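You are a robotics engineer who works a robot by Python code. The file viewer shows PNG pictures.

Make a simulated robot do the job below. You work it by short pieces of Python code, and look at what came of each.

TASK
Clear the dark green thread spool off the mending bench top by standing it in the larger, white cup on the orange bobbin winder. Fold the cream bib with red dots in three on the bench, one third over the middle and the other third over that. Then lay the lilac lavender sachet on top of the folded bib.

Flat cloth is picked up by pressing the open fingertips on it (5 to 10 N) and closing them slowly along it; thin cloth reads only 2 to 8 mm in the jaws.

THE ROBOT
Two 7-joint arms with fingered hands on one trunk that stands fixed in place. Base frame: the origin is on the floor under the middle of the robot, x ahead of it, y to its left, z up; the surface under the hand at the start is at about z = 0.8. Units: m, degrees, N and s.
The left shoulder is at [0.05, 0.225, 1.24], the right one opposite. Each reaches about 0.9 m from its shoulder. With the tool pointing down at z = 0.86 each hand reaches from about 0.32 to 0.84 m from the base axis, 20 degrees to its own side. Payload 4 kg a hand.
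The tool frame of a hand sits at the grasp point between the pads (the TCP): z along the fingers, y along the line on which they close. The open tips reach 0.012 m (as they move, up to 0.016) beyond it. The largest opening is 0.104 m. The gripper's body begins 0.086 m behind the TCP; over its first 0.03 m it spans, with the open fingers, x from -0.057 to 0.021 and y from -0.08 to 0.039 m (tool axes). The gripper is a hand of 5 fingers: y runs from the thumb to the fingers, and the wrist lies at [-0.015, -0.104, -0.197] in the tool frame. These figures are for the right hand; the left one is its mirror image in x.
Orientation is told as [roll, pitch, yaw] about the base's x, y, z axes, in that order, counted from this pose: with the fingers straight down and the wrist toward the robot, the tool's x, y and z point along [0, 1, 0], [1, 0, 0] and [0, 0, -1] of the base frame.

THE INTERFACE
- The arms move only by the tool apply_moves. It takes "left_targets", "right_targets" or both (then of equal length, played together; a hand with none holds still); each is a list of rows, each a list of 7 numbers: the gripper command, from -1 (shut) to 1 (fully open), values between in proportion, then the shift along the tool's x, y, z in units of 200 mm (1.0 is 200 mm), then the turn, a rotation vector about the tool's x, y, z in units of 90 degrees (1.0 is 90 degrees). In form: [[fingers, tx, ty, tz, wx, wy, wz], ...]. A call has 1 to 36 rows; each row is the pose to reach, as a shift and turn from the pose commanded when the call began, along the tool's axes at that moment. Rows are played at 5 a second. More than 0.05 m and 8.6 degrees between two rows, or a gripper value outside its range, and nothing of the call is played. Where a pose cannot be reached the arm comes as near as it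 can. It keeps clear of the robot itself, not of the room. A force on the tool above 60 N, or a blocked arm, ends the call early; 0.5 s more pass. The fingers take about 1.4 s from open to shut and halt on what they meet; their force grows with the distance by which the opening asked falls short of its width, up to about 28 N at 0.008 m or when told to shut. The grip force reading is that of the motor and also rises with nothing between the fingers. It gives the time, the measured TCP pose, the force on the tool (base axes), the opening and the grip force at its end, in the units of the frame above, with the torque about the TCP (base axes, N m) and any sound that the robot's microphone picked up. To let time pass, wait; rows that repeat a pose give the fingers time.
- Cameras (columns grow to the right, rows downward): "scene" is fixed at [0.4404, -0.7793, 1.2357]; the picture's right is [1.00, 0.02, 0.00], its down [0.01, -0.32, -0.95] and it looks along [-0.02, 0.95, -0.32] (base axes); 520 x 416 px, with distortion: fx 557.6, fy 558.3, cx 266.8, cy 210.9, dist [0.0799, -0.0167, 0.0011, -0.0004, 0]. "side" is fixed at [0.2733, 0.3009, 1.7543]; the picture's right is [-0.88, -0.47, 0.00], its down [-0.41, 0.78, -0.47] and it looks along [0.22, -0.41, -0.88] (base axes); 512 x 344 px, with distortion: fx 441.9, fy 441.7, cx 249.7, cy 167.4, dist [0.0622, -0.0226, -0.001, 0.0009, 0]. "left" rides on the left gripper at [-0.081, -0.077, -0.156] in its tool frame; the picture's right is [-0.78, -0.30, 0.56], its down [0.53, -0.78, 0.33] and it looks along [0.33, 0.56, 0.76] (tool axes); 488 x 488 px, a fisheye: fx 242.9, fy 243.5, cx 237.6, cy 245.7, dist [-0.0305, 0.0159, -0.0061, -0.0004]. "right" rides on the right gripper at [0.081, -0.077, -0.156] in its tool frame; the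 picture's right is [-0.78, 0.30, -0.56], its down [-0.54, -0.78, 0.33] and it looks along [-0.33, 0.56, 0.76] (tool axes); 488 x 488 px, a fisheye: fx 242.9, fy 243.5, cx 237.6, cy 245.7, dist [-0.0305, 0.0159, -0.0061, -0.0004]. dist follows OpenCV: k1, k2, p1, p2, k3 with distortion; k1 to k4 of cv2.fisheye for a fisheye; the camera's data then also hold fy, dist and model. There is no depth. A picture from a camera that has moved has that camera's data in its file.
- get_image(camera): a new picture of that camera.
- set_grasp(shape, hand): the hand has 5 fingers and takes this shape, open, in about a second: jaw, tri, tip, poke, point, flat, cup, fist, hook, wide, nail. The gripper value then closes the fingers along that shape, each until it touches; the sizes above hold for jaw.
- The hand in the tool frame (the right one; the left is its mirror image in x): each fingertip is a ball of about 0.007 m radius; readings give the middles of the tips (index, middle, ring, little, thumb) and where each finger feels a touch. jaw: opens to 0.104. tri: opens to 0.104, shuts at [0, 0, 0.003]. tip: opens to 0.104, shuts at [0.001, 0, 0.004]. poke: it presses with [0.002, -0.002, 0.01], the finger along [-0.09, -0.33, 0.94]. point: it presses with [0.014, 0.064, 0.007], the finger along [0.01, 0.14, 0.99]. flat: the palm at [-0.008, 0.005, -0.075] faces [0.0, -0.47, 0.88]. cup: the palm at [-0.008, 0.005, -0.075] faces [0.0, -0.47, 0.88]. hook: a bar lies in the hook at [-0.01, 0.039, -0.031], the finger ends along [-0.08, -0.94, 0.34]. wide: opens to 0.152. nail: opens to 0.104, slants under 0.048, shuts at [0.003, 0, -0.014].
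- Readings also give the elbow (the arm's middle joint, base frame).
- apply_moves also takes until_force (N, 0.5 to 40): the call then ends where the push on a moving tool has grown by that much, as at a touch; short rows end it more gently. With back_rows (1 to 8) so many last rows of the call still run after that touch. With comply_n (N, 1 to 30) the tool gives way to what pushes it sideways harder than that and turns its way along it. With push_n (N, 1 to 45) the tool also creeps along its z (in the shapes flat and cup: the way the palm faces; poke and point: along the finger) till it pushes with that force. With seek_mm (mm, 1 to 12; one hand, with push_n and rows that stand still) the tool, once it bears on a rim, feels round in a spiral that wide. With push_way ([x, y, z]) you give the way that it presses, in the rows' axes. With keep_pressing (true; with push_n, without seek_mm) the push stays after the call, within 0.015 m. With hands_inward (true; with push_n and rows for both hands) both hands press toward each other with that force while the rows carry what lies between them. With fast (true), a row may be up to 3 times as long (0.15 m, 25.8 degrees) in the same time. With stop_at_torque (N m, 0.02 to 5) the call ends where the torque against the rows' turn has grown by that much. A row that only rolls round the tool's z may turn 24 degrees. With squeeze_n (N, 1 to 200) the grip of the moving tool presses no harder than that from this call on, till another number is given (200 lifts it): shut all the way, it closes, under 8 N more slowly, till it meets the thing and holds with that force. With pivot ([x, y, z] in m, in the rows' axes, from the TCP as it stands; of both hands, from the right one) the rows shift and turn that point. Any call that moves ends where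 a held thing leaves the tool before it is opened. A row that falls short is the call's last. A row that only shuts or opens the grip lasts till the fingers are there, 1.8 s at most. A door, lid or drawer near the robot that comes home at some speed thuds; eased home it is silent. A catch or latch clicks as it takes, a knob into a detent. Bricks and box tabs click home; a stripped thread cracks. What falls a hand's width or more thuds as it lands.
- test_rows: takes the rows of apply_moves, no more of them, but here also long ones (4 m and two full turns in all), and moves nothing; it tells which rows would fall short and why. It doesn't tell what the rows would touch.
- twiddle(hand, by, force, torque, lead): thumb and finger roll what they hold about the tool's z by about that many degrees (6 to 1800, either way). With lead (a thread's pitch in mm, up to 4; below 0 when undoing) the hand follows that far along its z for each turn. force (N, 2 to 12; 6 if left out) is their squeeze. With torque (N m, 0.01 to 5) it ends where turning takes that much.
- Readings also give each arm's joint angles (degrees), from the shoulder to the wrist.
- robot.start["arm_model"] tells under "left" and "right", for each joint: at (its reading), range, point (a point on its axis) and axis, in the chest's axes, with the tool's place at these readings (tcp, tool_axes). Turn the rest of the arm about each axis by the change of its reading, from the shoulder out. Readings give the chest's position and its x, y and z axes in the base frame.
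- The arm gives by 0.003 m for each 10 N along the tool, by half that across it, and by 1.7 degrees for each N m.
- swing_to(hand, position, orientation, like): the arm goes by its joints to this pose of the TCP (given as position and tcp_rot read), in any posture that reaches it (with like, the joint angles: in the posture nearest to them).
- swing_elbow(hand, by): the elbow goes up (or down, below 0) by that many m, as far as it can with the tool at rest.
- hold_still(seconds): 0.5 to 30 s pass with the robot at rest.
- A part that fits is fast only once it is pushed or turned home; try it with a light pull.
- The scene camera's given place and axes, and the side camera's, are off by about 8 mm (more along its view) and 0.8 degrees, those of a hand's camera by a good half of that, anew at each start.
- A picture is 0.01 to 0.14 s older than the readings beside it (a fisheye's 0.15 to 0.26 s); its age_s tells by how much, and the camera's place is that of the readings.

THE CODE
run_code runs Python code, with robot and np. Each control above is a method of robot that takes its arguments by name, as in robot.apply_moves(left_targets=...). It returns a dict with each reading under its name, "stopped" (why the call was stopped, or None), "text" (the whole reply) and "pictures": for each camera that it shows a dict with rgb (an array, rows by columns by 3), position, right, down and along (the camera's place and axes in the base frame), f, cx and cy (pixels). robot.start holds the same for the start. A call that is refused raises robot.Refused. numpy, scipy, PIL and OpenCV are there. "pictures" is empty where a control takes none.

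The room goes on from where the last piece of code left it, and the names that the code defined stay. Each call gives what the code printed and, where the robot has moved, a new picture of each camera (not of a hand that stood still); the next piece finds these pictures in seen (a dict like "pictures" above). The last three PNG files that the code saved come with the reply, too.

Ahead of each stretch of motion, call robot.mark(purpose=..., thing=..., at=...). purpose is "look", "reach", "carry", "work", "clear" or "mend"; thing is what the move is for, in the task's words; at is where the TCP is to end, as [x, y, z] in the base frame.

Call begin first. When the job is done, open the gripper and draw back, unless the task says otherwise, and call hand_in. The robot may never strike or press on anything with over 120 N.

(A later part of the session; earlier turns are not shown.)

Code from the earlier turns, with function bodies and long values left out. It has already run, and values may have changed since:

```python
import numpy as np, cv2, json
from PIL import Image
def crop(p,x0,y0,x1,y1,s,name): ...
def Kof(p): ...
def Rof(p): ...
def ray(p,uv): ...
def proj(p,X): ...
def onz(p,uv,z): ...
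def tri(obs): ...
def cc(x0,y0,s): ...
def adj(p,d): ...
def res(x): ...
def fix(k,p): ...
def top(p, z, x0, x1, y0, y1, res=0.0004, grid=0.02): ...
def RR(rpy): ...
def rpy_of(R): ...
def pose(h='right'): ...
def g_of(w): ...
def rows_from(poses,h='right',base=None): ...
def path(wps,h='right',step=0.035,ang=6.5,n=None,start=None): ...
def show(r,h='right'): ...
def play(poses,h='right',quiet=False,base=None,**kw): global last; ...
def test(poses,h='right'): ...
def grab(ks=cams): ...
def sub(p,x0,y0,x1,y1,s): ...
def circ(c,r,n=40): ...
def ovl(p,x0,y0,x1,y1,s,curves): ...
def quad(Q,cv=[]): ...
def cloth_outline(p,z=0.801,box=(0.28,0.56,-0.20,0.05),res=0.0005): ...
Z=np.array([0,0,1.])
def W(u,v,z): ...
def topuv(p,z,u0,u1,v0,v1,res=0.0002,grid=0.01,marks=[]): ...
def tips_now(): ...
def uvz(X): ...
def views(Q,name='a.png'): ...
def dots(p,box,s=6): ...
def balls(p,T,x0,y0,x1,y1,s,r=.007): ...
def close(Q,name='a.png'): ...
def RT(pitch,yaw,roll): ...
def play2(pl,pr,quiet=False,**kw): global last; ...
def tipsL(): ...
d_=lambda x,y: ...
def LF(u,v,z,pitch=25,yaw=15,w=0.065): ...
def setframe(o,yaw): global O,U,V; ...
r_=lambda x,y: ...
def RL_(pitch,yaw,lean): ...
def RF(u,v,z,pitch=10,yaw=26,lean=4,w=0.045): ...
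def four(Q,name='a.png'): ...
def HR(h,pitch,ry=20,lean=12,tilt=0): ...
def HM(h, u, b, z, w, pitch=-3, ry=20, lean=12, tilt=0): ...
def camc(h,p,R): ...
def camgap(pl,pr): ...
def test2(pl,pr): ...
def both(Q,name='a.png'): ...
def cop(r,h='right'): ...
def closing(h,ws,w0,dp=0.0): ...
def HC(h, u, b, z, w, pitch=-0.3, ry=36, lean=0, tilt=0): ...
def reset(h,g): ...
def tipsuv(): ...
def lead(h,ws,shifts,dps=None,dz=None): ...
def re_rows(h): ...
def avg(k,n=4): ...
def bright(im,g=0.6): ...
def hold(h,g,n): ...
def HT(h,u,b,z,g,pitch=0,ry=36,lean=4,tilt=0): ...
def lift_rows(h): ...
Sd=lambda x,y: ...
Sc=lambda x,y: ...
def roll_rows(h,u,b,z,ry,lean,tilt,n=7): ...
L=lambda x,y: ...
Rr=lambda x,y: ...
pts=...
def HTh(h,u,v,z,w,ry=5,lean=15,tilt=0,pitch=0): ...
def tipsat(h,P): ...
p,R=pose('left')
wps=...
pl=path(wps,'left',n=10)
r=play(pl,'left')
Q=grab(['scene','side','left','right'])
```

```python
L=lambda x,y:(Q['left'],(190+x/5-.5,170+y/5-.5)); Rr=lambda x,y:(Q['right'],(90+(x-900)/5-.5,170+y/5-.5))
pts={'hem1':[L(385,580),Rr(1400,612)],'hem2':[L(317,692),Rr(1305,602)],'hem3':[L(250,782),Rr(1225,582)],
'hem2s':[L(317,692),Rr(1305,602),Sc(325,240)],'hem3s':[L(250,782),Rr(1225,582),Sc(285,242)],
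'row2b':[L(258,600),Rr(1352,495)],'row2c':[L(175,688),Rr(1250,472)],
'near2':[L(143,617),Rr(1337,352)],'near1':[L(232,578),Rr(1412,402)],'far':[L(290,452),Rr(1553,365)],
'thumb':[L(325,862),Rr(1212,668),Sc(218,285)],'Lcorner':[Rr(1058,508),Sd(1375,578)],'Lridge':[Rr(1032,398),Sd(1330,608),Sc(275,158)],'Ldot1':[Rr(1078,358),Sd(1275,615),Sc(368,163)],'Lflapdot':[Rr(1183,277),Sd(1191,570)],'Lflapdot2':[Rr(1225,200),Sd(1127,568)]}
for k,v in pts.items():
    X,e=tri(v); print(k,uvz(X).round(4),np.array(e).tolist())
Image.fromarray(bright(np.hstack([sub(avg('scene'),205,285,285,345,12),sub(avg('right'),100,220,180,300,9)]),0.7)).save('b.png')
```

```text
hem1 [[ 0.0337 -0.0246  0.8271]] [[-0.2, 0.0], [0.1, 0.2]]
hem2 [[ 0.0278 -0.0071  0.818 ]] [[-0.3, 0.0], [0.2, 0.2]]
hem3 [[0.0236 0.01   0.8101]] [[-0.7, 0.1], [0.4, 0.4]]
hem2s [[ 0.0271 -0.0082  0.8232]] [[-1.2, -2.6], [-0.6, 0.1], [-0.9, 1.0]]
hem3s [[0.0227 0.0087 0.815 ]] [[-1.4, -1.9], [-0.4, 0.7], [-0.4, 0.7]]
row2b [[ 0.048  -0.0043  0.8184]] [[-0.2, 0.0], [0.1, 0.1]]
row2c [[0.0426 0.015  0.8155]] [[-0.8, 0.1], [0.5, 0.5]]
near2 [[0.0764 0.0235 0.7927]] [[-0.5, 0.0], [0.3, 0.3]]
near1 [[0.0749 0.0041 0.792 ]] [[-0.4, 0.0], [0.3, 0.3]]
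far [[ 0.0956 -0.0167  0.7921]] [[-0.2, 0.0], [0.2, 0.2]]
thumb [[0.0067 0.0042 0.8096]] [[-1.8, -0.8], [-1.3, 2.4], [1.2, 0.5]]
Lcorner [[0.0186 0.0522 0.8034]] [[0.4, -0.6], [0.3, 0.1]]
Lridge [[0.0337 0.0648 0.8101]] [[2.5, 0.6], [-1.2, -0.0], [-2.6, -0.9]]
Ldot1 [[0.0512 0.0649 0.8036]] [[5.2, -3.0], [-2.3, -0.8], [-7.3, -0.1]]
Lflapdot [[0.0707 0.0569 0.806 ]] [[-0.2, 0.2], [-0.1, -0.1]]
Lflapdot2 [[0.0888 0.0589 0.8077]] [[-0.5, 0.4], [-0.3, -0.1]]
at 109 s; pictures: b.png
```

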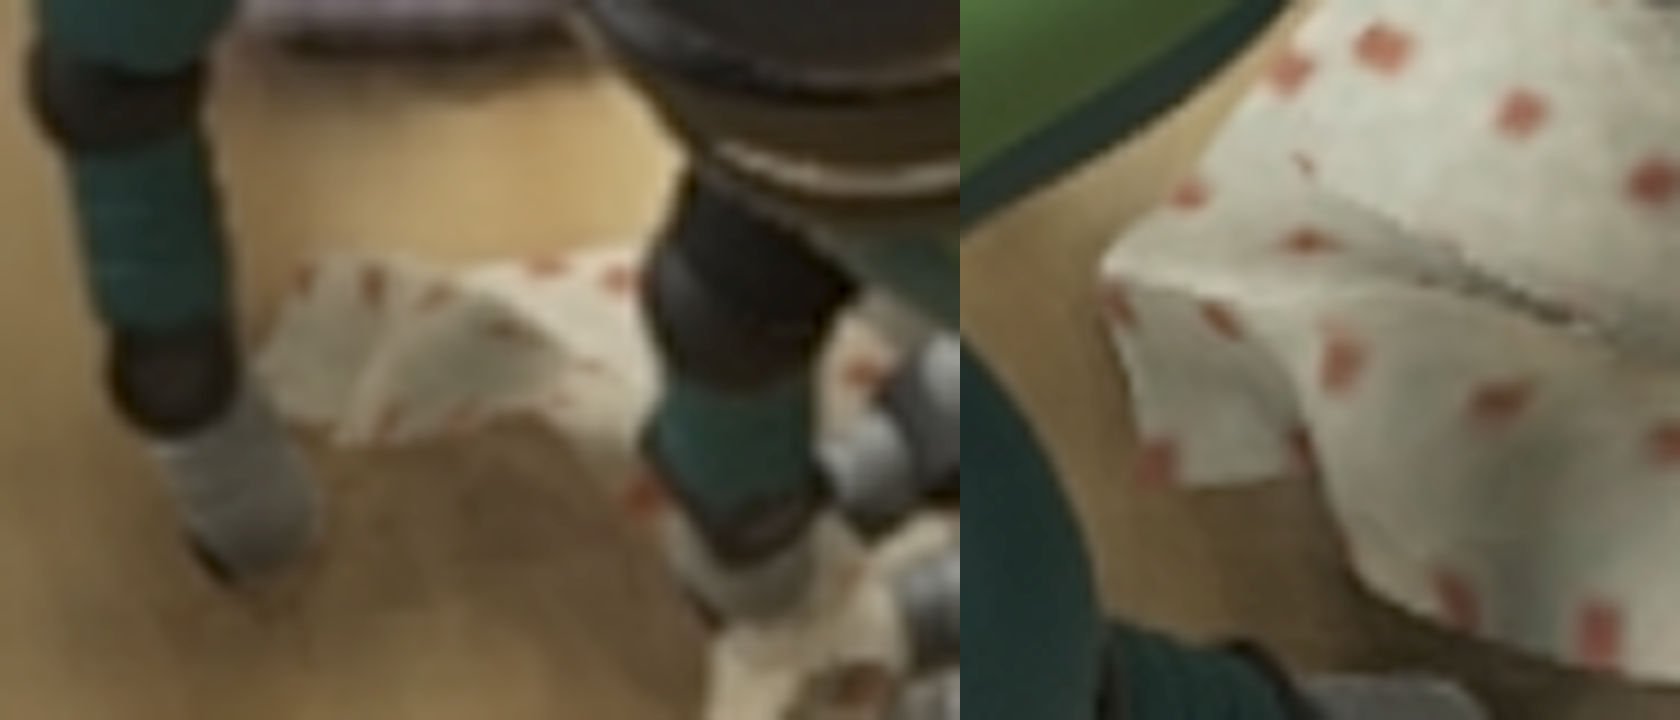

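```python
zo=0.0015 # measured thumb ran this much lower than asked; rows are relative to the measured pose
wps=[HTh('left',u,v,z,0.07,ry=5,lean=l,tilt=t) for u,v,z,l,t in [(0.016,-0.007,0.8118,15,-13),(0.026,-0.006,0.8135,15,-16),(0.031,0.003,0.823,14,-17),(0.038,0.016,0.831,12,-17),(0.047,0.026,0.834,10,-15)]]
pl=path(wps,'left',n=11)
for P in pl: print(tipsat('left',P)[4],tipsat('left',P)[0])
test(pl,'left'); print(camgap(pl,[(*pose('right'),-1)]*len(pl)))
robot.mark(purpose='work',thing='cream bib with red dots (turn the near third over)',at=[float(x) for x in np.round(pl[-1][0],4)])
r=play(pl,'left'); tipsuv()
Q=grab(['scene','side','left','right']); both(Q)
Image.fromarray(bright(np.hstack([sub(Q['left'],190,200,370,390,5),sub(Q['right'],90,150,270,340,5)]),0.75)).save('b.png')
```

```text
[0.006, -0.002, 0.811] [0.088, -0.015, 0.828]
[0.012, -0.005, 0.812] [0.094, -0.019, 0.83]
[0.018, -0.008, 0.812] [0.1, -0.021, 0.832]
[0.024, -0.007, 0.813] [0.105, -0.021, 0.835]
[0.027, -0.004, 0.815] [0.108, -0.018, 0.839]
[0.03, 0.001, 0.821] [0.11, -0.012, 0.846]
[0.033, 0.007, 0.826] [0.114, -0.006, 0.851]
[0.037, 0.014, 0.83] [0.117, 0.0, 0.855]
[0.041, 0.02, 0.832] [0.121, 0.006, 0.856]
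[0.045, 0.024, 0.834] [0.126, 0.011, 0.856]
[0.047, 0.026, 0.834] [0.128, 0.013, 0.856]
every row is in reach
left fingertips at the last pose, as now bent (base frame): [[0.474, -0.012, 0.857], [0.469, 0.004, 0.854], [0.465, 0.021, 0.856], [0.46, 0.036, 0.867], [0.393, -0.028, 0.835]]
[0.103 0.099 0.098 0.098 0.099 0.097 0.094 0.091 0.088 0.082 0.08 ]
t 111.1 stopped None
  position [0.4322, -0.0164, 0.8493]
  tcp_rot [-8.7, -14.9, 15.6]
  contact_force [0.2, 0.1, 0.4]
  moment [-0.01, 0.0, 0.02]
  gripper_width 0.0694
  grip_force 0.2
  fingertips [[-0.006, 0.0426, 0.0043], [0.0104, 0.0418, 0.004], [0.0274, 0.0413, -0.0001], [0.0423, 0.0441, -0.0134], [-0.0004, -0.0431, 0.003]]
  joint angles [40.0, 18.2, -85.8, 114.5, -11.6, -100.8, 99.6]
  elbow [0.2695, 0.3131, 0.979]
L [[0.1278, 0.0135, 0.857], [0.1291, 0.0297, 0.8547], [0.1299, 0.0471, 0.856], [0.1314, 0.0638, 0.8673], [0.0458, 0.0269, 0.8354]]
R [[0.0604, -0.0473, 0.8259], [0.062, -0.0615, 0.8181], [0.0593, -0.0795, 0.812], [0.0665, -0.0974, 0.8157], [0.0465, -0.0553, 0.8284]]
at 111 s; pictures: scene, left, side, a.png, b.png
```

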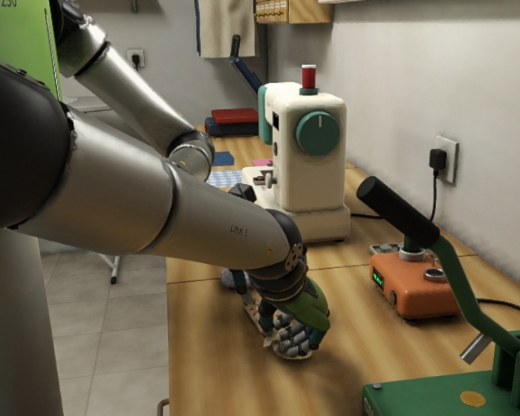

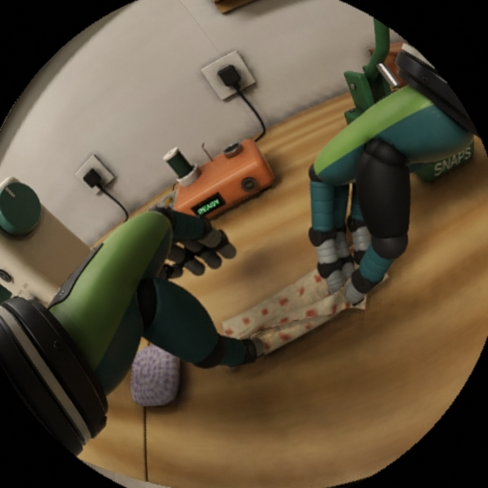

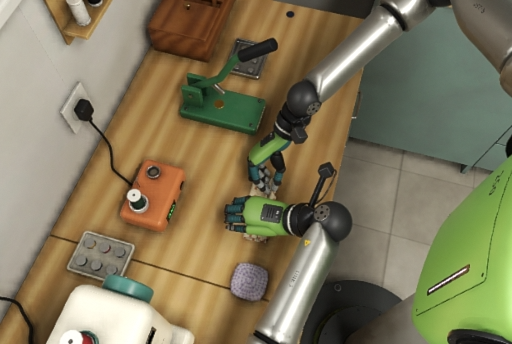

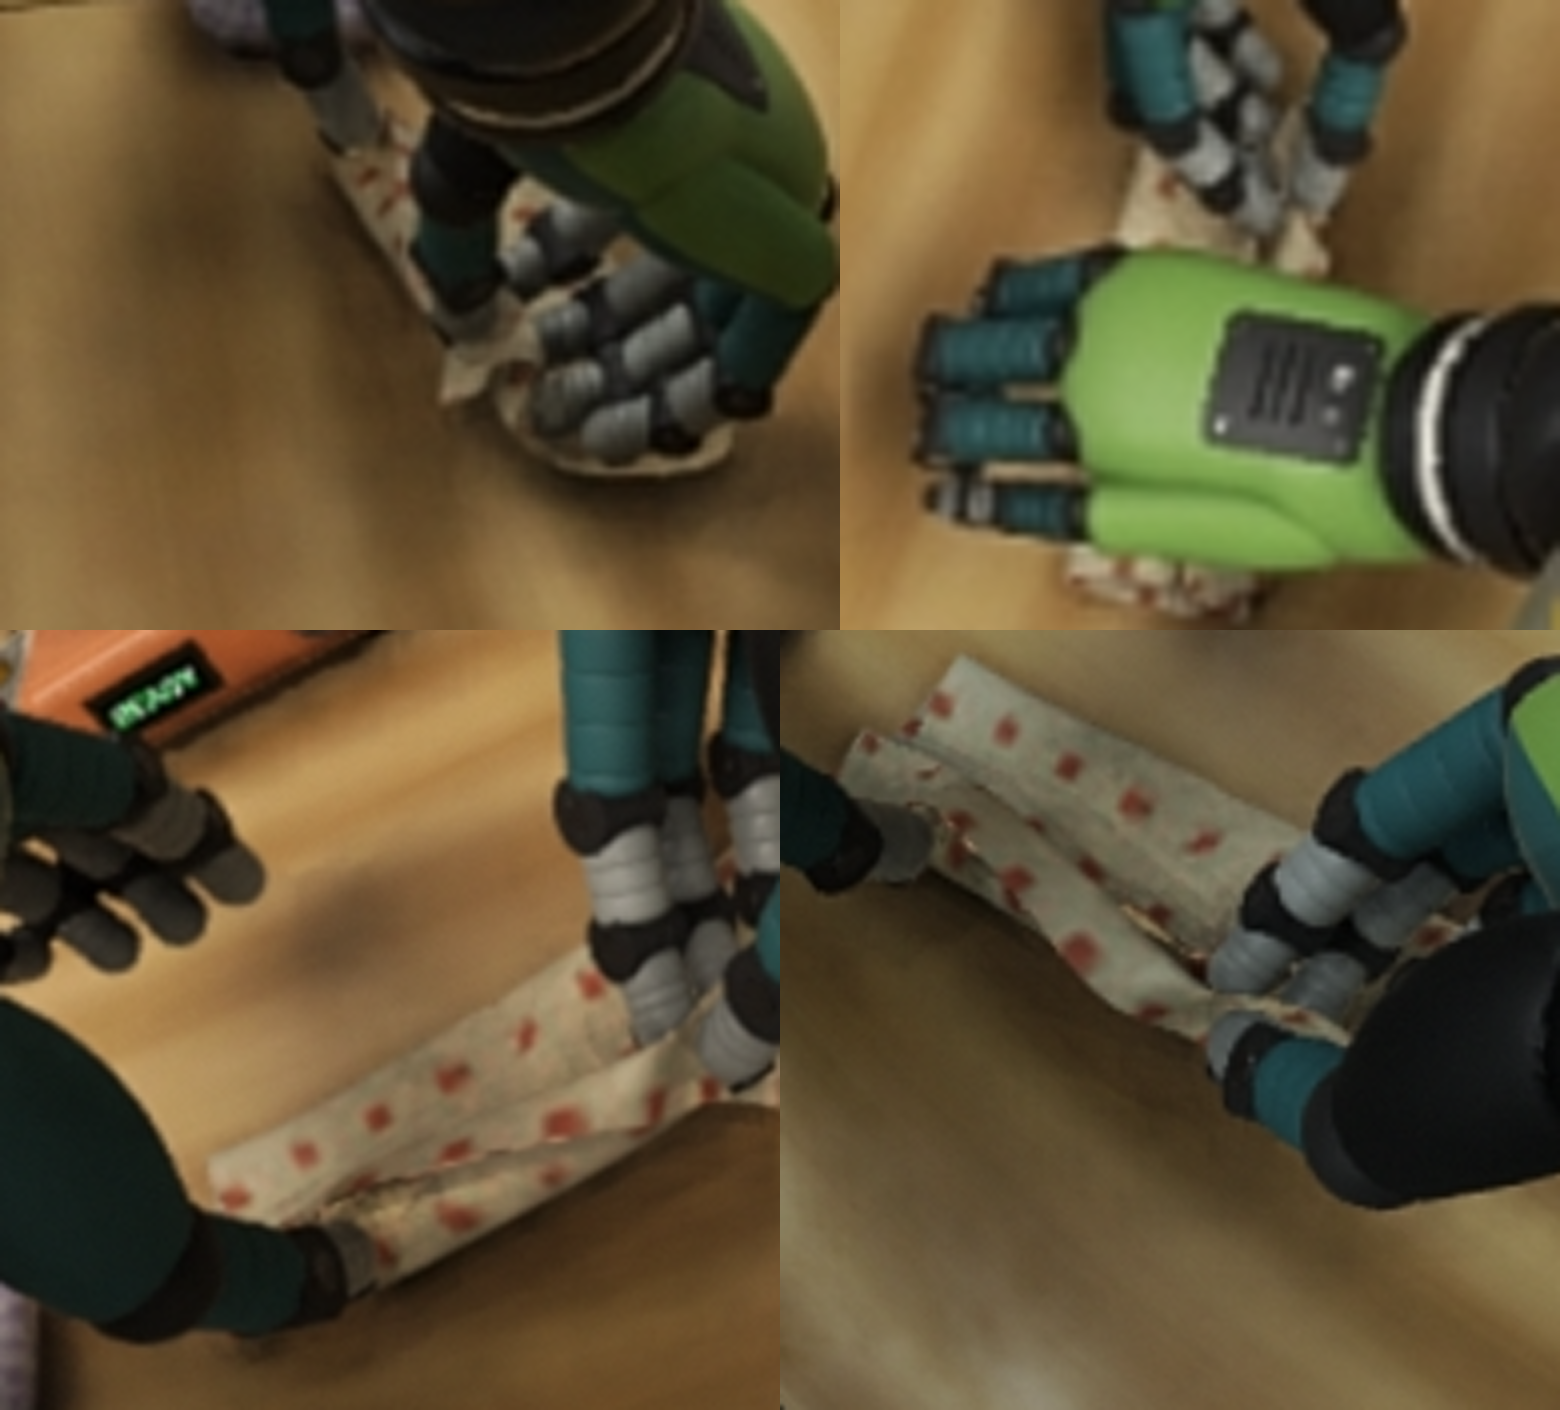

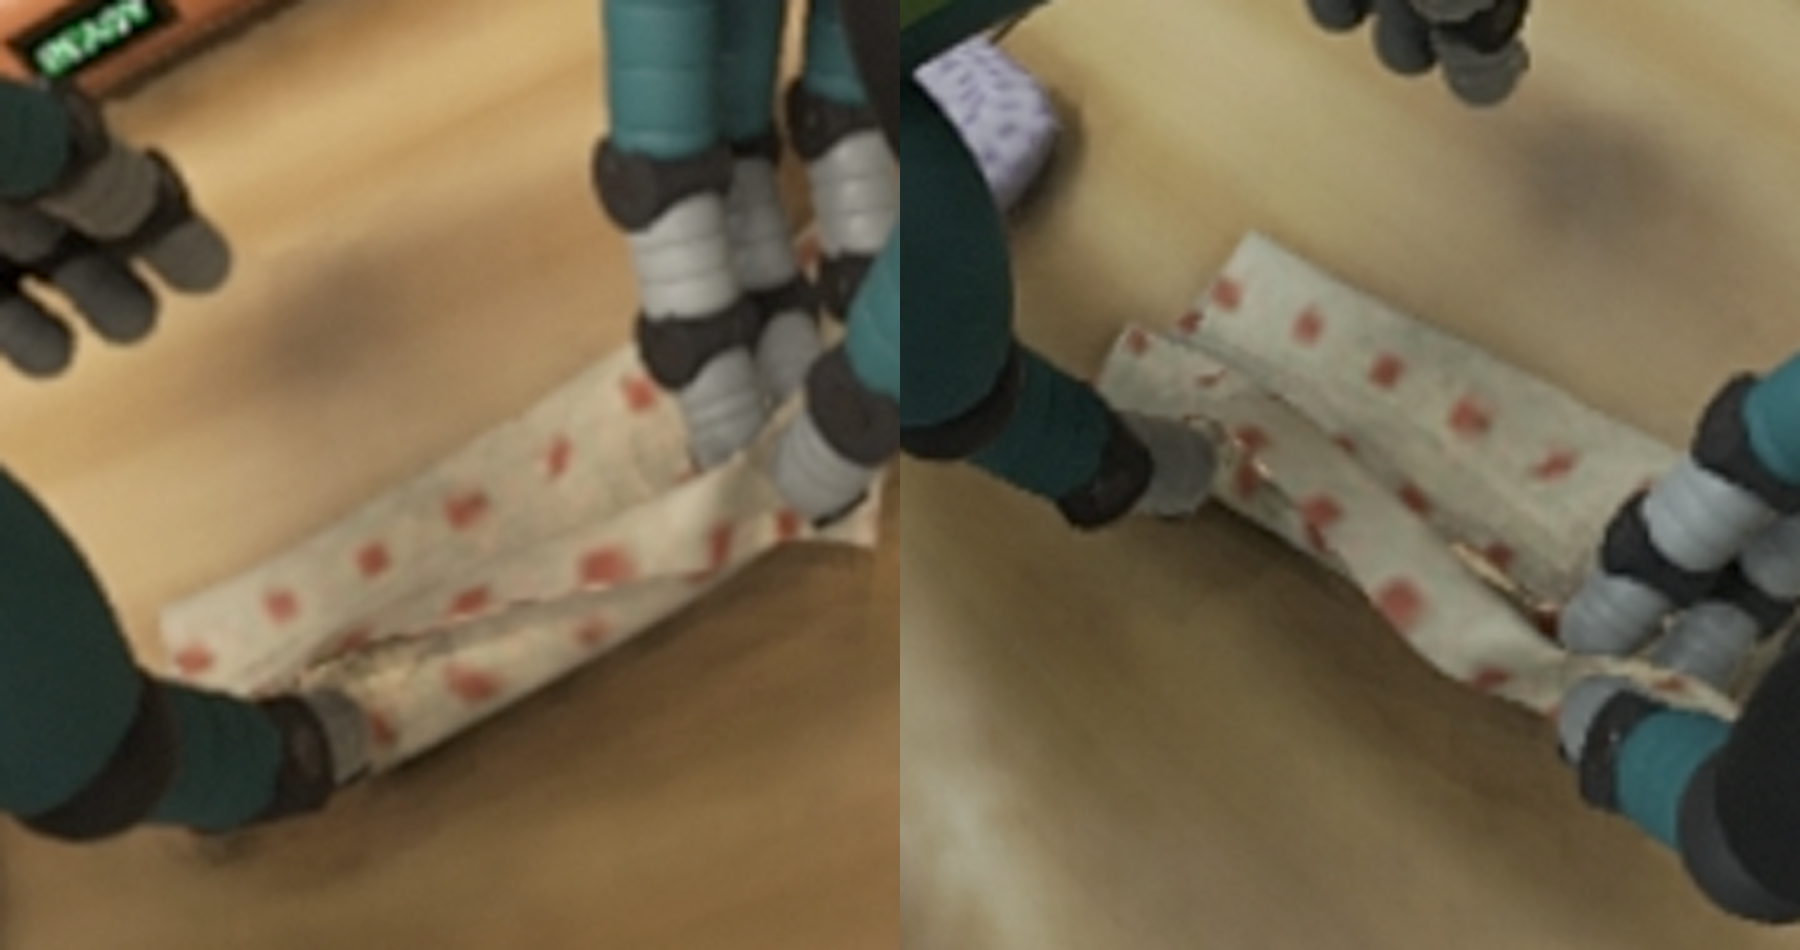

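```python
Q['left']=avg('left'); Q['right']=avg('right')
L=lambda x,y:(Q['left'],(190+x/5-.5,200+y/5-.5)); Rr=lambda x,y:(Q['right'],(90+(x-900)/5-.5,150+y/5-.5))
pts={'hem0':[L(718,545),Rr(1490,678)],'hem1':[L(605,567),Rr(1400,603)],'hem2':[L(468,602),Rr(1320,510)],'hem3':[L(350,640),Rr(1250,438)],
'cr1':[L(473,685),Rr(1318,537)],'cr2':[L(378,730),Rr(1245,478)],
'far1':[L(557,457),Rr(1553,465)],'far2':[L(466,508),Rr(1467,417)],'far3':[L(373,558),Rr(1385,370)],'far4':[L(281,605),Rr(1308,325)],'far5':[L(193,660),Rr(1227,293)],'loopL':[L(160,610),Rr(1250,232)]}
for k,v in pts.items():
    X,e=tri(v); print(k,uvz(X).round(4),np.array(e).tolist())
Image.fromarray(bright(np.hstack([sub(Q['left'],215,305,305,375,10),sub(Q['right'],115,200,195,270,10)]),0.7)).save('b.png')
Image.fromarray(bright(np.hstack([sub(avg('scene'),225,280,285,340,14),sub(avg('side'),235,225,280,250,20)[:500].repeat(1,0)[np.clip(np.arange(840),0,499)]]),0.7)).save('c.png')
```

```text
hem0 [[ 0.0477 -0.0322  0.8158]] [[0.0, 0.0], [-0.0, -0.0]]
hem1 [[ 0.0492 -0.0153  0.8275]] [[-0.3, -0.1], [0.1, 0.3]]
hem2 [[0.0564 0.0057 0.827 ]] [[-0.4, -0.1], [0.2, 0.4]]
hem3 [[0.0621 0.0261 0.8246]] [[-0.3, -0.1], [0.1, 0.2]]
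cr1 [[0.0587 0.0163 0.7946]] [[-0.1, -0.0], [0.0, 0.1]]
cr2 [[0.0616 0.0373 0.7922]] [[-1.2, -0.3], [0.4, 1.0]]
far1 [[ 0.097  -0.0158  0.7876]] [[-0.4, -0.1], [0.2, 0.4]]
far2 [[0.0972 0.0049 0.7887]] [[-0.7, -0.1], [0.3, 0.6]]
far3 [[0.0982 0.0264 0.7886]] [[-0.8, -0.2], [0.3, 0.7]]
far4 [[0.0996 0.0483 0.788 ]] [[-0.8, -0.2], [0.3, 0.7]]
far5 [[0.0977 0.0707 0.7881]] [[-0.7, -0.2], [0.3, 0.6]]
loopL [[0.1132 0.0751 0.7889]] [[-1.0, -0.2], [0.4, 0.8]]
at 111 s; pictures: b.png, c.png
```

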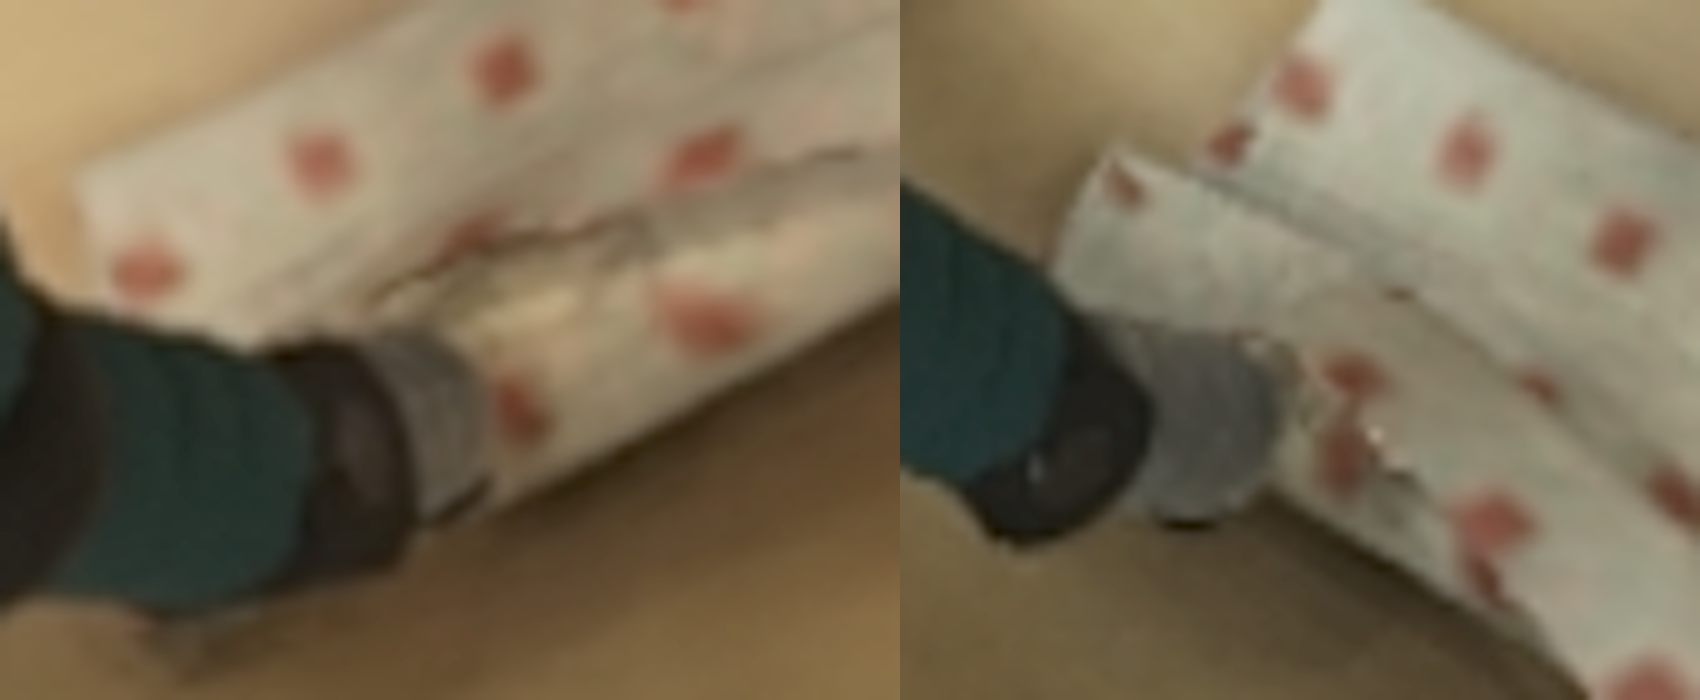

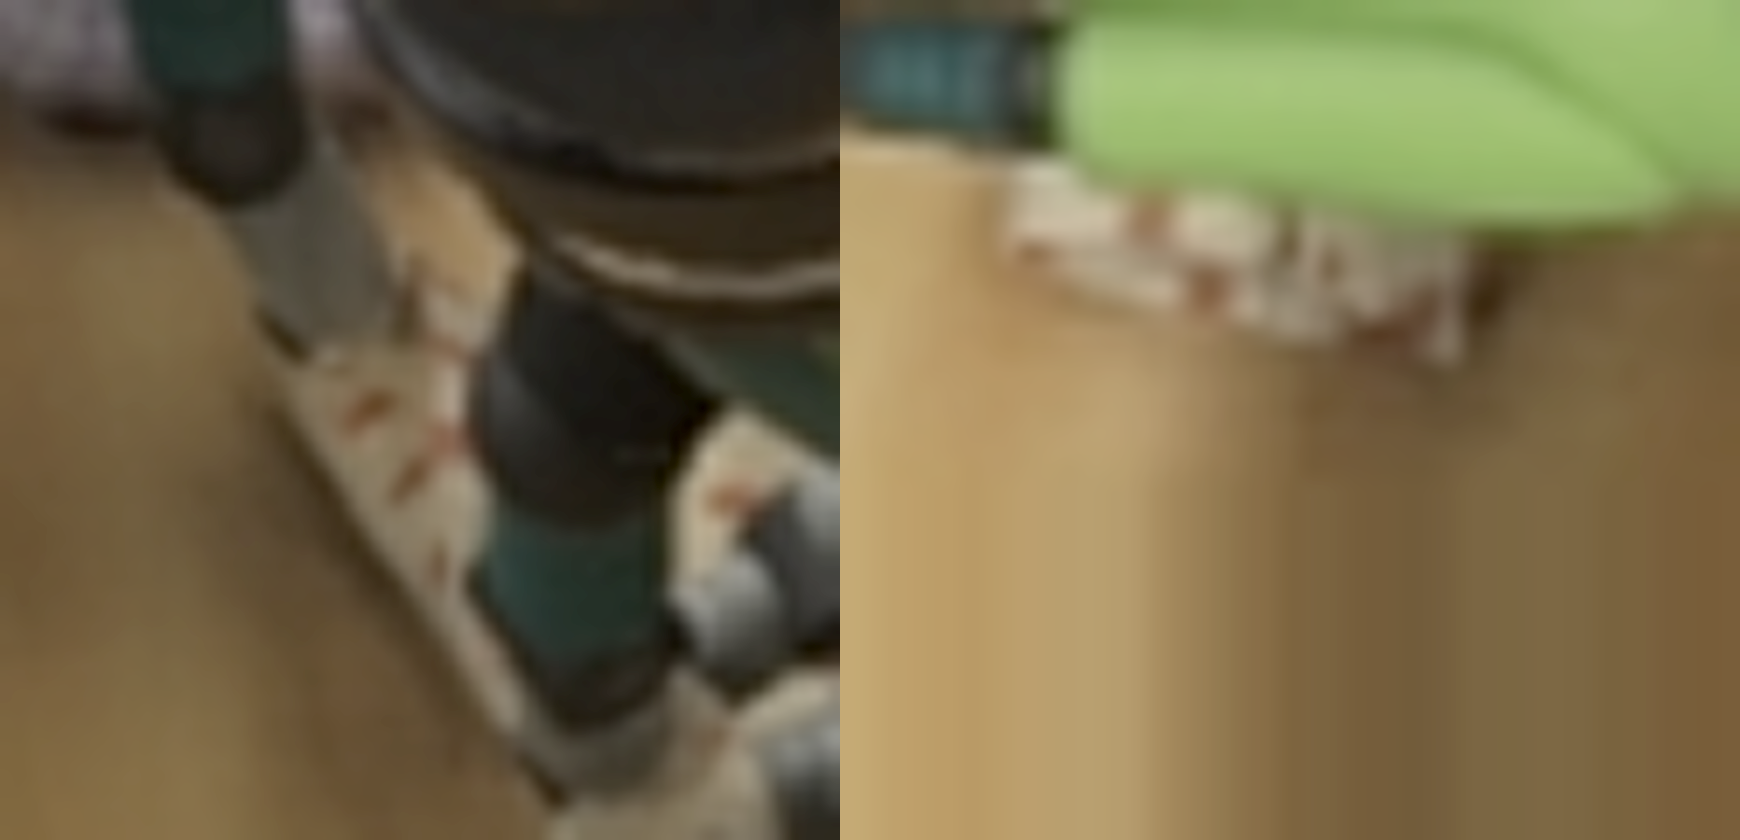

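```python
for nm,k,uv in [('side end','side',(265.2,242)),('side dot','side',(263,241)),('side ridge','side',(258.3,238)),('left cam dark','left',(234.5,368)),('right ridge end','right',(136,214.3)),('right dot','right',(136.7,217.8)),('right panel','right',(130,226.5)),('right loop','right',(159.5,196)),('left loop','left',(221.5,321.5)),('side loop','side',(243,236.5))]:
    print(nm,[uvz(onz(Q[k],uv,z)).ravel().round(3).tolist() for z in (0.803,0.812,0.82,0.83)])
Image.fromarray(bright(sub(Q['left'],205,335,275,385,20),0.5)).save('b.png')
```

```text
side end [[0.054, 0.068, 0.803], [0.054, 0.071, 0.812], [0.054, 0.074, 0.82], [0.054, 0.077, 0.83]]
side dot [[0.059, 0.067, 0.803], [0.059, 0.07, 0.812], [0.059, 0.072, 0.82], [0.059, 0.076, 0.83]]
side ridge [[0.07, 0.061, 0.803], [0.07, 0.064, 0.812], [0.07, 0.067, 0.82], [0.07, 0.07, 0.83]]
left cam dark [[0.048, 0.067, 0.803], [0.044, 0.063, 0.812], [0.041, 0.059, 0.82], [0.036, 0.054, 0.83]]
right ridge end [[0.077, 0.077, 0.803], [0.074, 0.071, 0.812], [0.072, 0.065, 0.82], [0.069, 0.059, 0.83]]
right dot [[0.074, 0.074, 0.803], [0.071, 0.068, 0.812], [0.069, 0.062, 0.82], [0.066, 0.055, 0.83]]
right panel [[0.062, 0.074, 0.803], [0.06, 0.068, 0.812], [0.058, 0.063, 0.82], [0.056, 0.056, 0.83]]
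right loop [[0.108, 0.067, 0.803], [0.104, 0.061, 0.812], [0.1, 0.056, 0.82], [0.096, 0.05, 0.83]]
left loop [[0.102, 0.067, 0.803], [0.095, 0.063, 0.812], [0.089, 0.059, 0.82], [0.082, 0.054, 0.83]]
side loop [[0.104, 0.062, 0.803], [0.104, 0.065, 0.812], [0.103, 0.068, 0.82], [0.103, 0.071, 0.83]]
at 111 s; pictures: b.png
```

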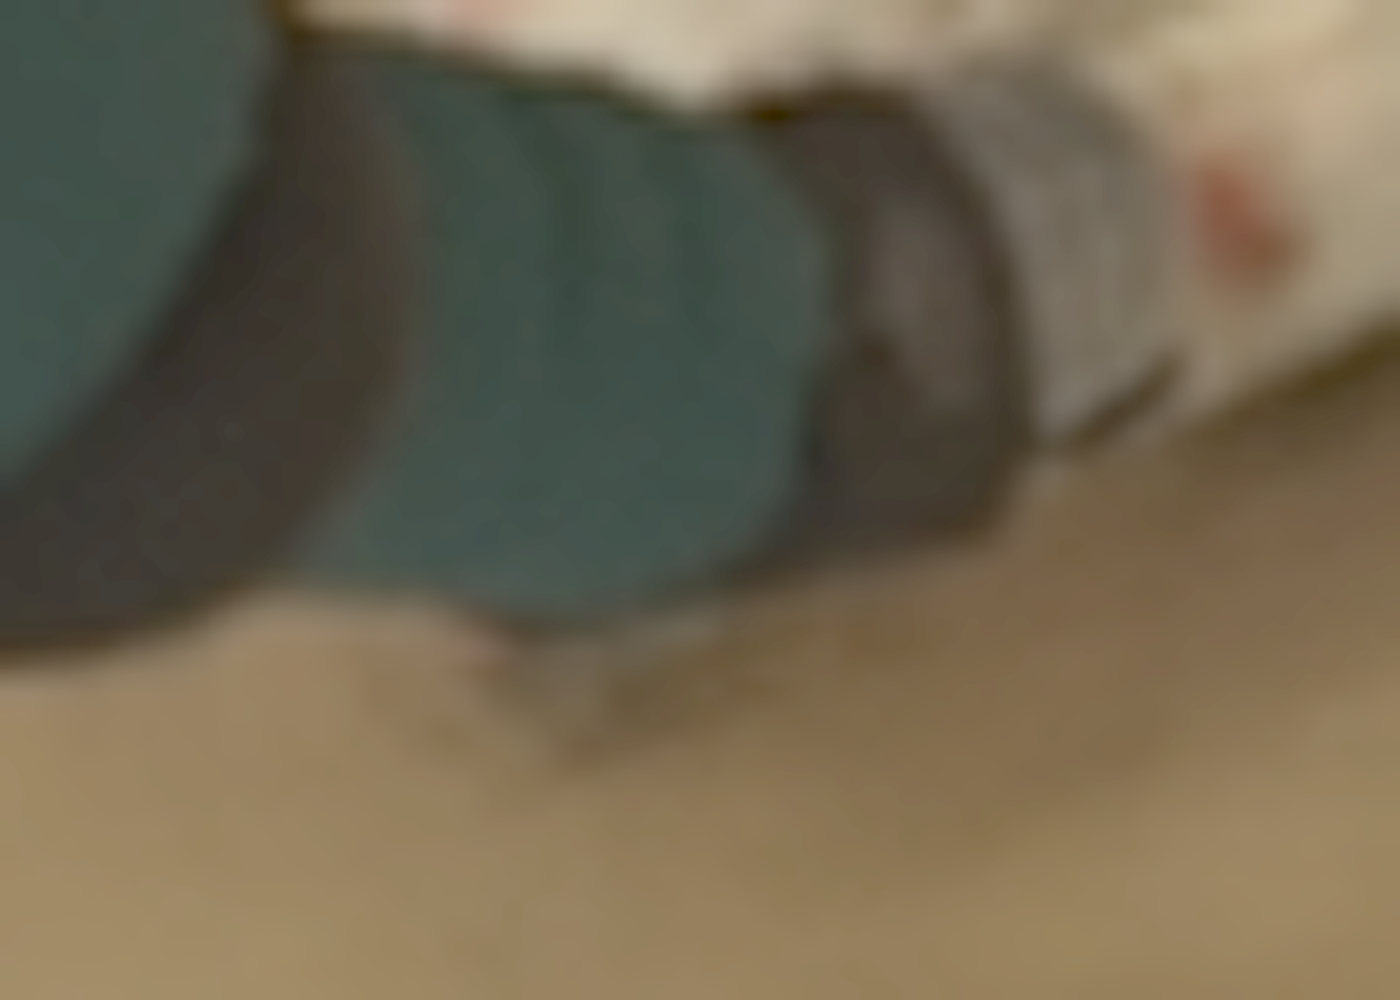

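```python
wps=[HTh('left',u,v,z,0.07,ry=5,lean=l,tilt=t) for u,v,z,l,t in [(0.051,0.034,0.831,10,-15),(0.063,0.043,0.8285,8,-14),(0.076,0.048,0.8245,6,-12),(0.085,0.05,0.8205,5,-11)]]
pl=path(wps,'left',n=8)
test(pl,'left'); print(camgap(pl,[(*pose('right'),-1)]*len(pl)))
robot.mark(purpose='work',thing='cream bib with red dots (turn the near third over)',at=[float(x) for x in np.round(pl[-1][0],4)])
r=play(pl,'left'); tipsuv()
Q=grab(['scene','side','left','right']); both(Q)
Image.fromarray(bright(np.hstack([sub(Q['left'],210,260,390,420,5),sub(Q['right'],110,160,290,320,5)]),0.75)).save('b.png')
```

```text
every row is in reach
left fingertips at the last pose, as now bent (base frame): [[0.503, 0.024, 0.836], [0.499, 0.041, 0.835], [0.493, 0.057, 0.837], [0.489, 0.071, 0.85], [0.421, 0.007, 0.82]]
[0.082 0.083 0.082 0.078 0.075 0.072 0.071 0.071]
t 113.2 stopped None
  position [0.4612, 0.0186, 0.8308]
  tcp_rot [-3.8, -10.9, 15.9]
  contact_force [0.2, -0.7, -0.5]
  moment [-0.01, -0.01, -0.05]
  gripper_width 0.0694
  grip_force 0.0
  fingertips [[-0.006, 0.0426, 0.0043], [0.0104, 0.0418, 0.004], [0.0274, 0.0413, -0.0001], [0.0423, 0.0441, -0.0134], [-0.0004, -0.0431, 0.003]]
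  joint angles [41.8, 21.5, -82.5, 110.8, -3.9, -97.6, 96.0]
  elbow [0.2738, 0.3356, 0.9918]
L [[0.168, 0.0363, 0.835], [0.1689, 0.0527, 0.8341], [0.1693, 0.0699, 0.8369], [0.1711, 0.0856, 0.8495], [0.0845, 0.0493, 0.8197]]
R [[0.0604, -0.0473, 0.8258], [0.0621, -0.0615, 0.818], [0.0594, -0.0795, 0.8119], [0.0666, -0.0974, 0.8156], [0.0466, -0.0553, 0.8283]]
at 113 s; pictures: scene, left, side, a.png, b.png
```

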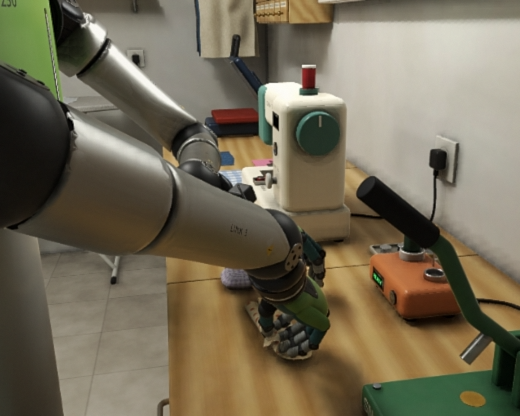

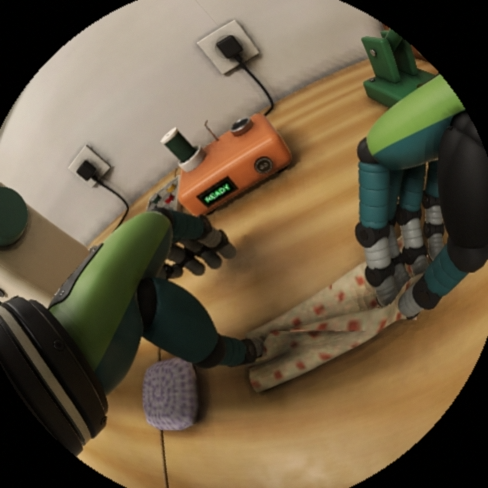

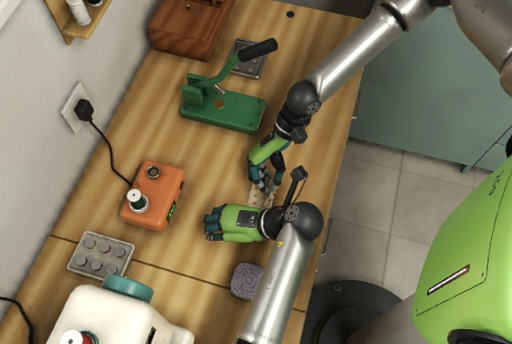

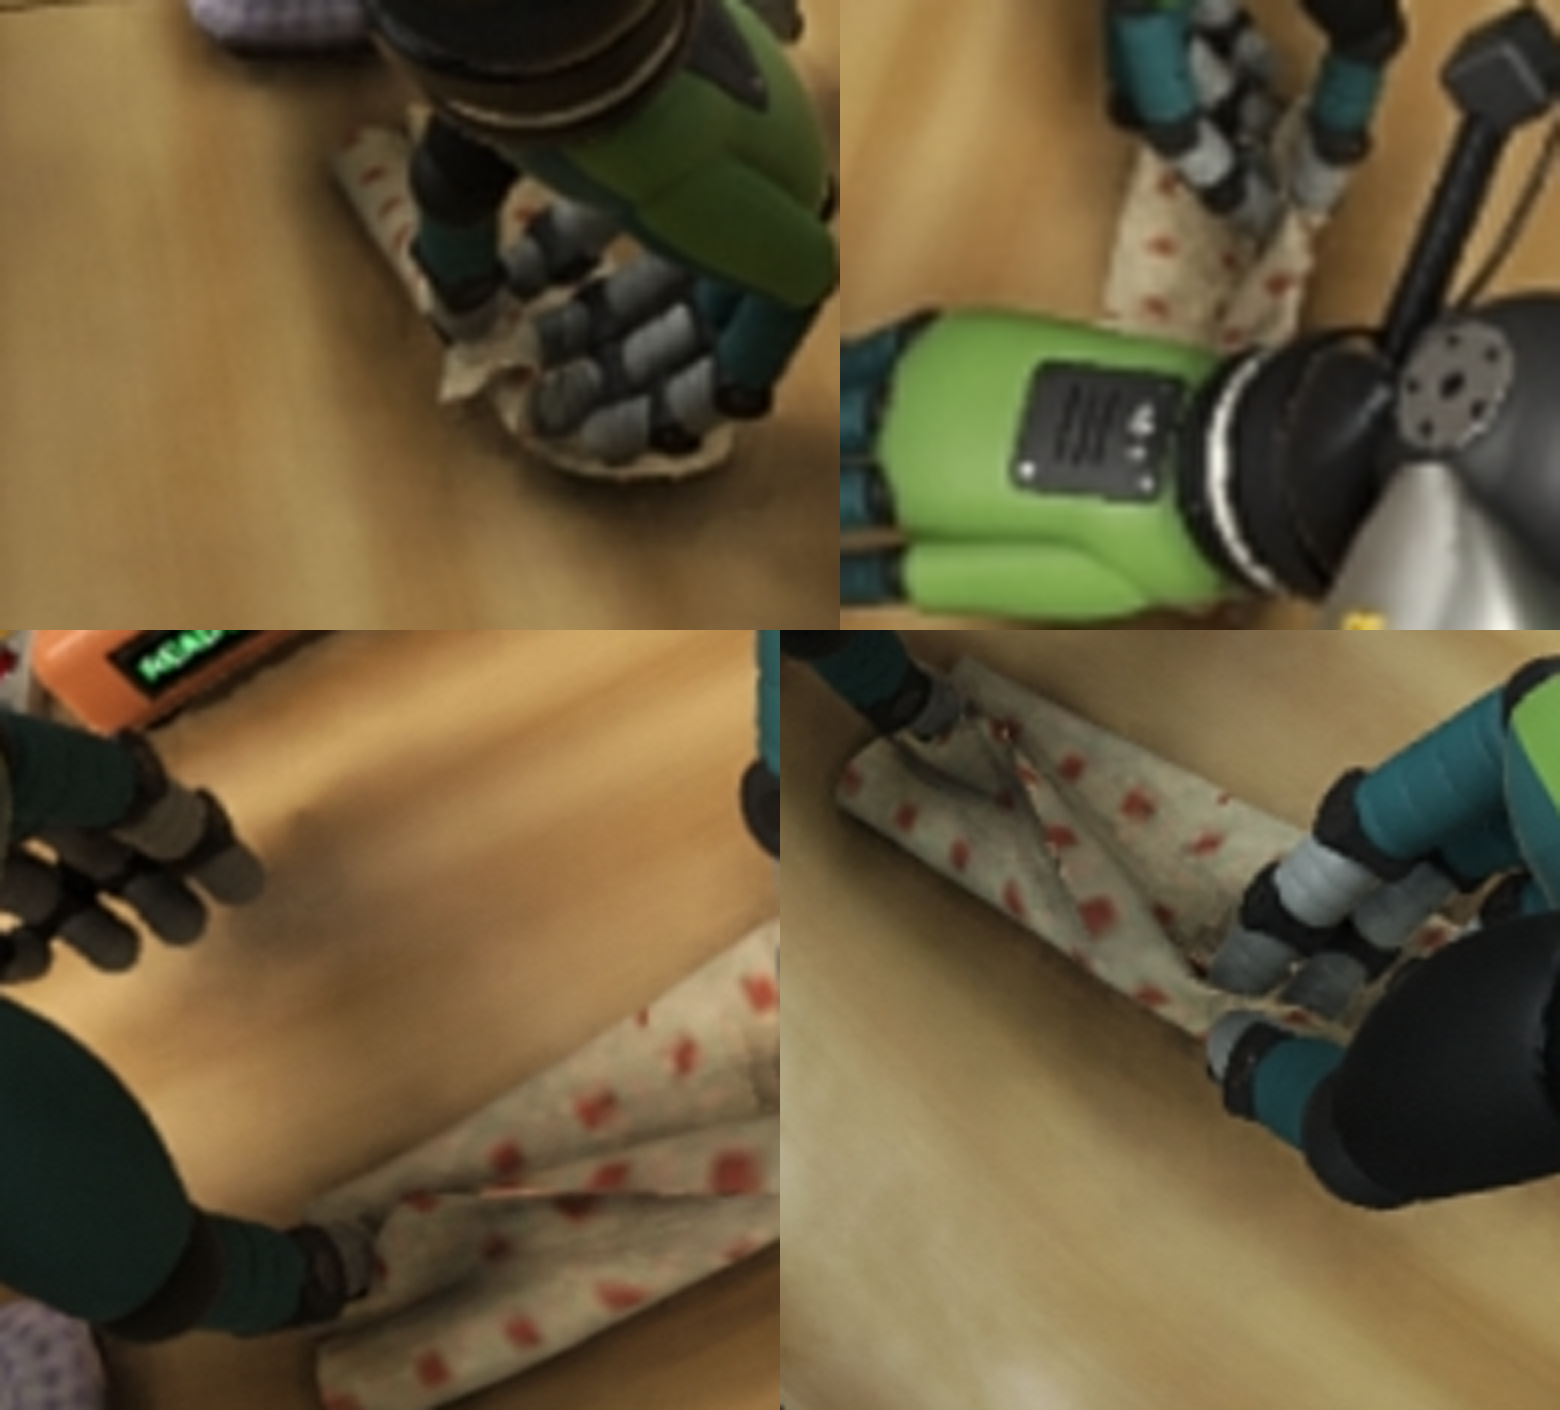

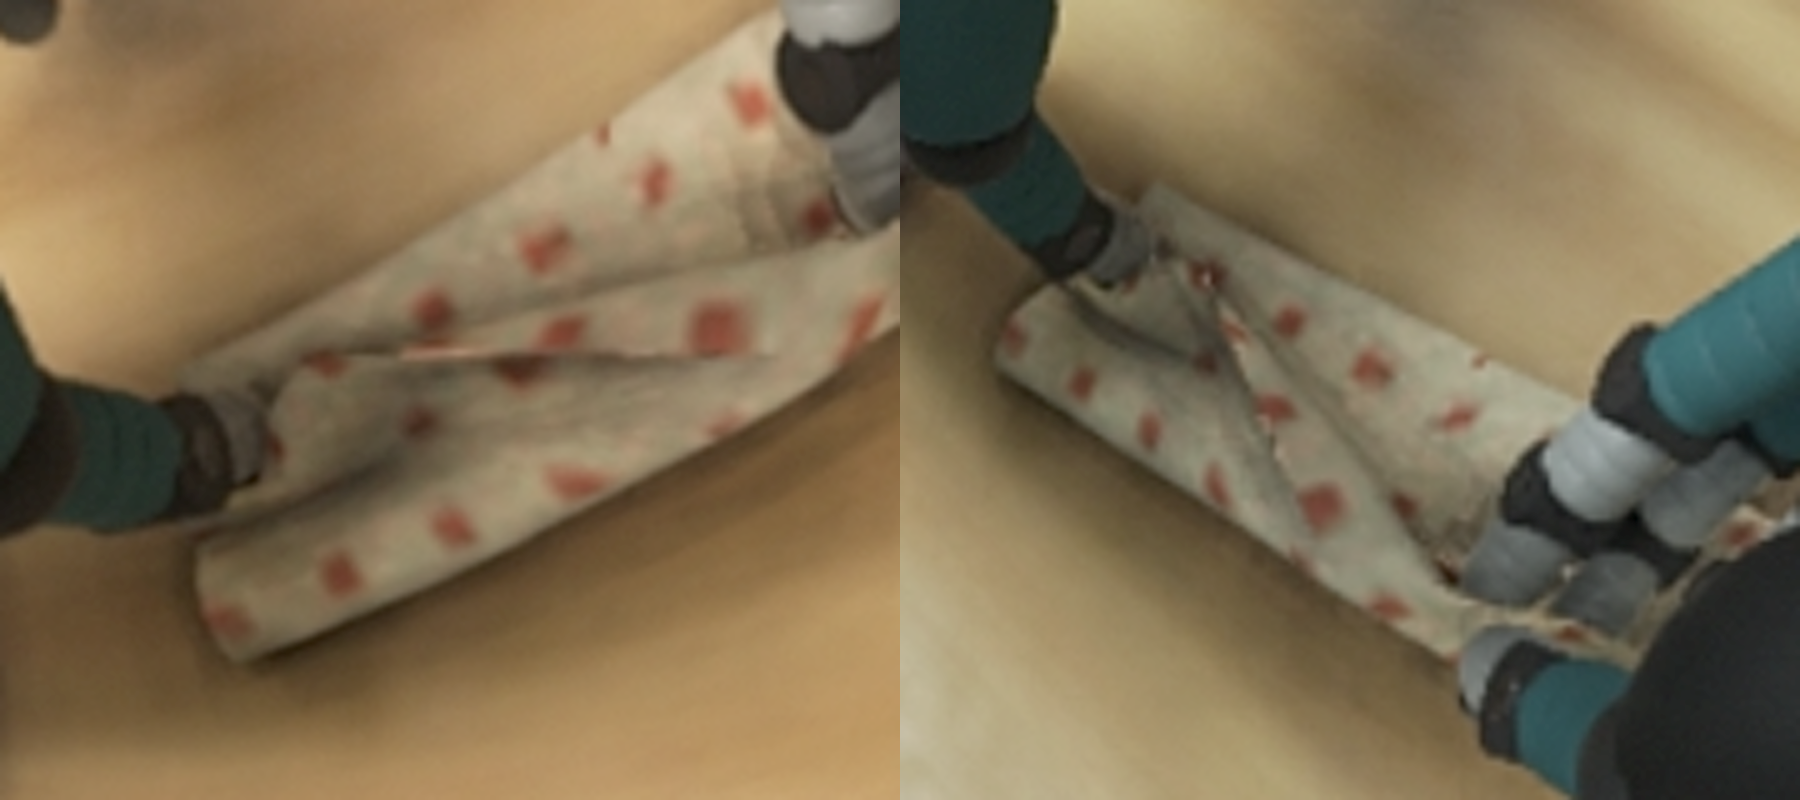

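```python
pl=path([HTh('left',0.087,0.056,0.8165,0.07,ry=5,lean=22,tilt=-13)],'left',n=9)
p,R=pose('right')
wps=[(p+Z*0.004,R,g_of(0.022)),HTh('right',0.026,-0.056,0.839,0.045,ry=10,lean=26,tilt=4),HTh('right',0.016,-0.045,0.832,0.062,ry=9,lean=23,tilt=-7),HTh('right',0.017,-0.036,0.815,0.07,ry=8,lean=20,tilt=-14)]
pr=path(wps,'right',n=9)
for P in pr: print(round((P[2]+1)/2*.104,3),tipsat('right',P))
print(tipsat('left',pl[-1]))
test2(pl,pr); print(camgap(pl,pr))
```

```text
0.019 [[0.068, -0.046, 0.827], [0.069, -0.06, 0.818], [0.071, -0.077, 0.813], [0.075, -0.097, 0.819], [0.036, -0.057, 0.832]]
0.034 [[0.076, -0.044, 0.831], [0.077, -0.059, 0.823], [0.079, -0.075, 0.818], [0.084, -0.095, 0.824], [0.029, -0.058, 0.837]]
0.042 [[0.082, -0.041, 0.836], [0.084, -0.056, 0.828], [0.087, -0.073, 0.824], [0.091, -0.092, 0.83], [0.027, -0.057, 0.839]]
0.05 [[0.086, -0.037, 0.838], [0.089, -0.053, 0.83], [0.092, -0.069, 0.827], [0.095, -0.089, 0.834], [0.024, -0.054, 0.838]]
0.056 [[0.088, -0.033, 0.84], [0.091, -0.048, 0.833], [0.094, -0.065, 0.83], [0.097, -0.085, 0.837], [0.019, -0.05, 0.835]]
0.061 [[0.089, -0.028, 0.842], [0.093, -0.044, 0.835], [0.096, -0.061, 0.833], [0.098, -0.08, 0.841], [0.016, -0.046, 0.833]]
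0.065 [[0.093, -0.024, 0.842], [0.096, -0.04, 0.836], [0.099, -0.057, 0.834], [0.101, -0.076, 0.843], [0.016, -0.042, 0.828]]
0.069 [[0.096, -0.02, 0.838], [0.1, -0.036, 0.833], [0.103, -0.053, 0.831], [0.103, -0.072, 0.84], [0.017, -0.038, 0.819]]
0.07 [[0.098, -0.018, 0.836], [0.101, -0.034, 0.831], [0.104, -0.051, 0.83], [0.104, -0.07, 0.839], [0.017, -0.036, 0.815]]
[[0.169, 0.043, 0.837], [0.171, 0.058, 0.831], [0.174, 0.076, 0.829], [0.173, 0.095, 0.837], [0.087, 0.056, 0.816]]
every row is in reach
left fingertips at the last pose, as now bent (base frame): [[0.502, 0.031, 0.837], [0.499, 0.046, 0.831], [0.494, 0.063, 0.829], [0.49, 0.08, 0.836], [0.421, 0.014, 0.817]]
right fingertips at the last pose, as now bent (base frame): [[0.429, -0.069, 0.829], [0.439, -0.081, 0.825], [0.445, -0.098, 0.821], [0.454, -0.114, 0.829], [0.419, -0.08, 0.826]]
[0.075 0.08  0.081 0.083 0.086 0.09  0.093 0.096 0.098]
at 113 s; pictures: scene, side
```

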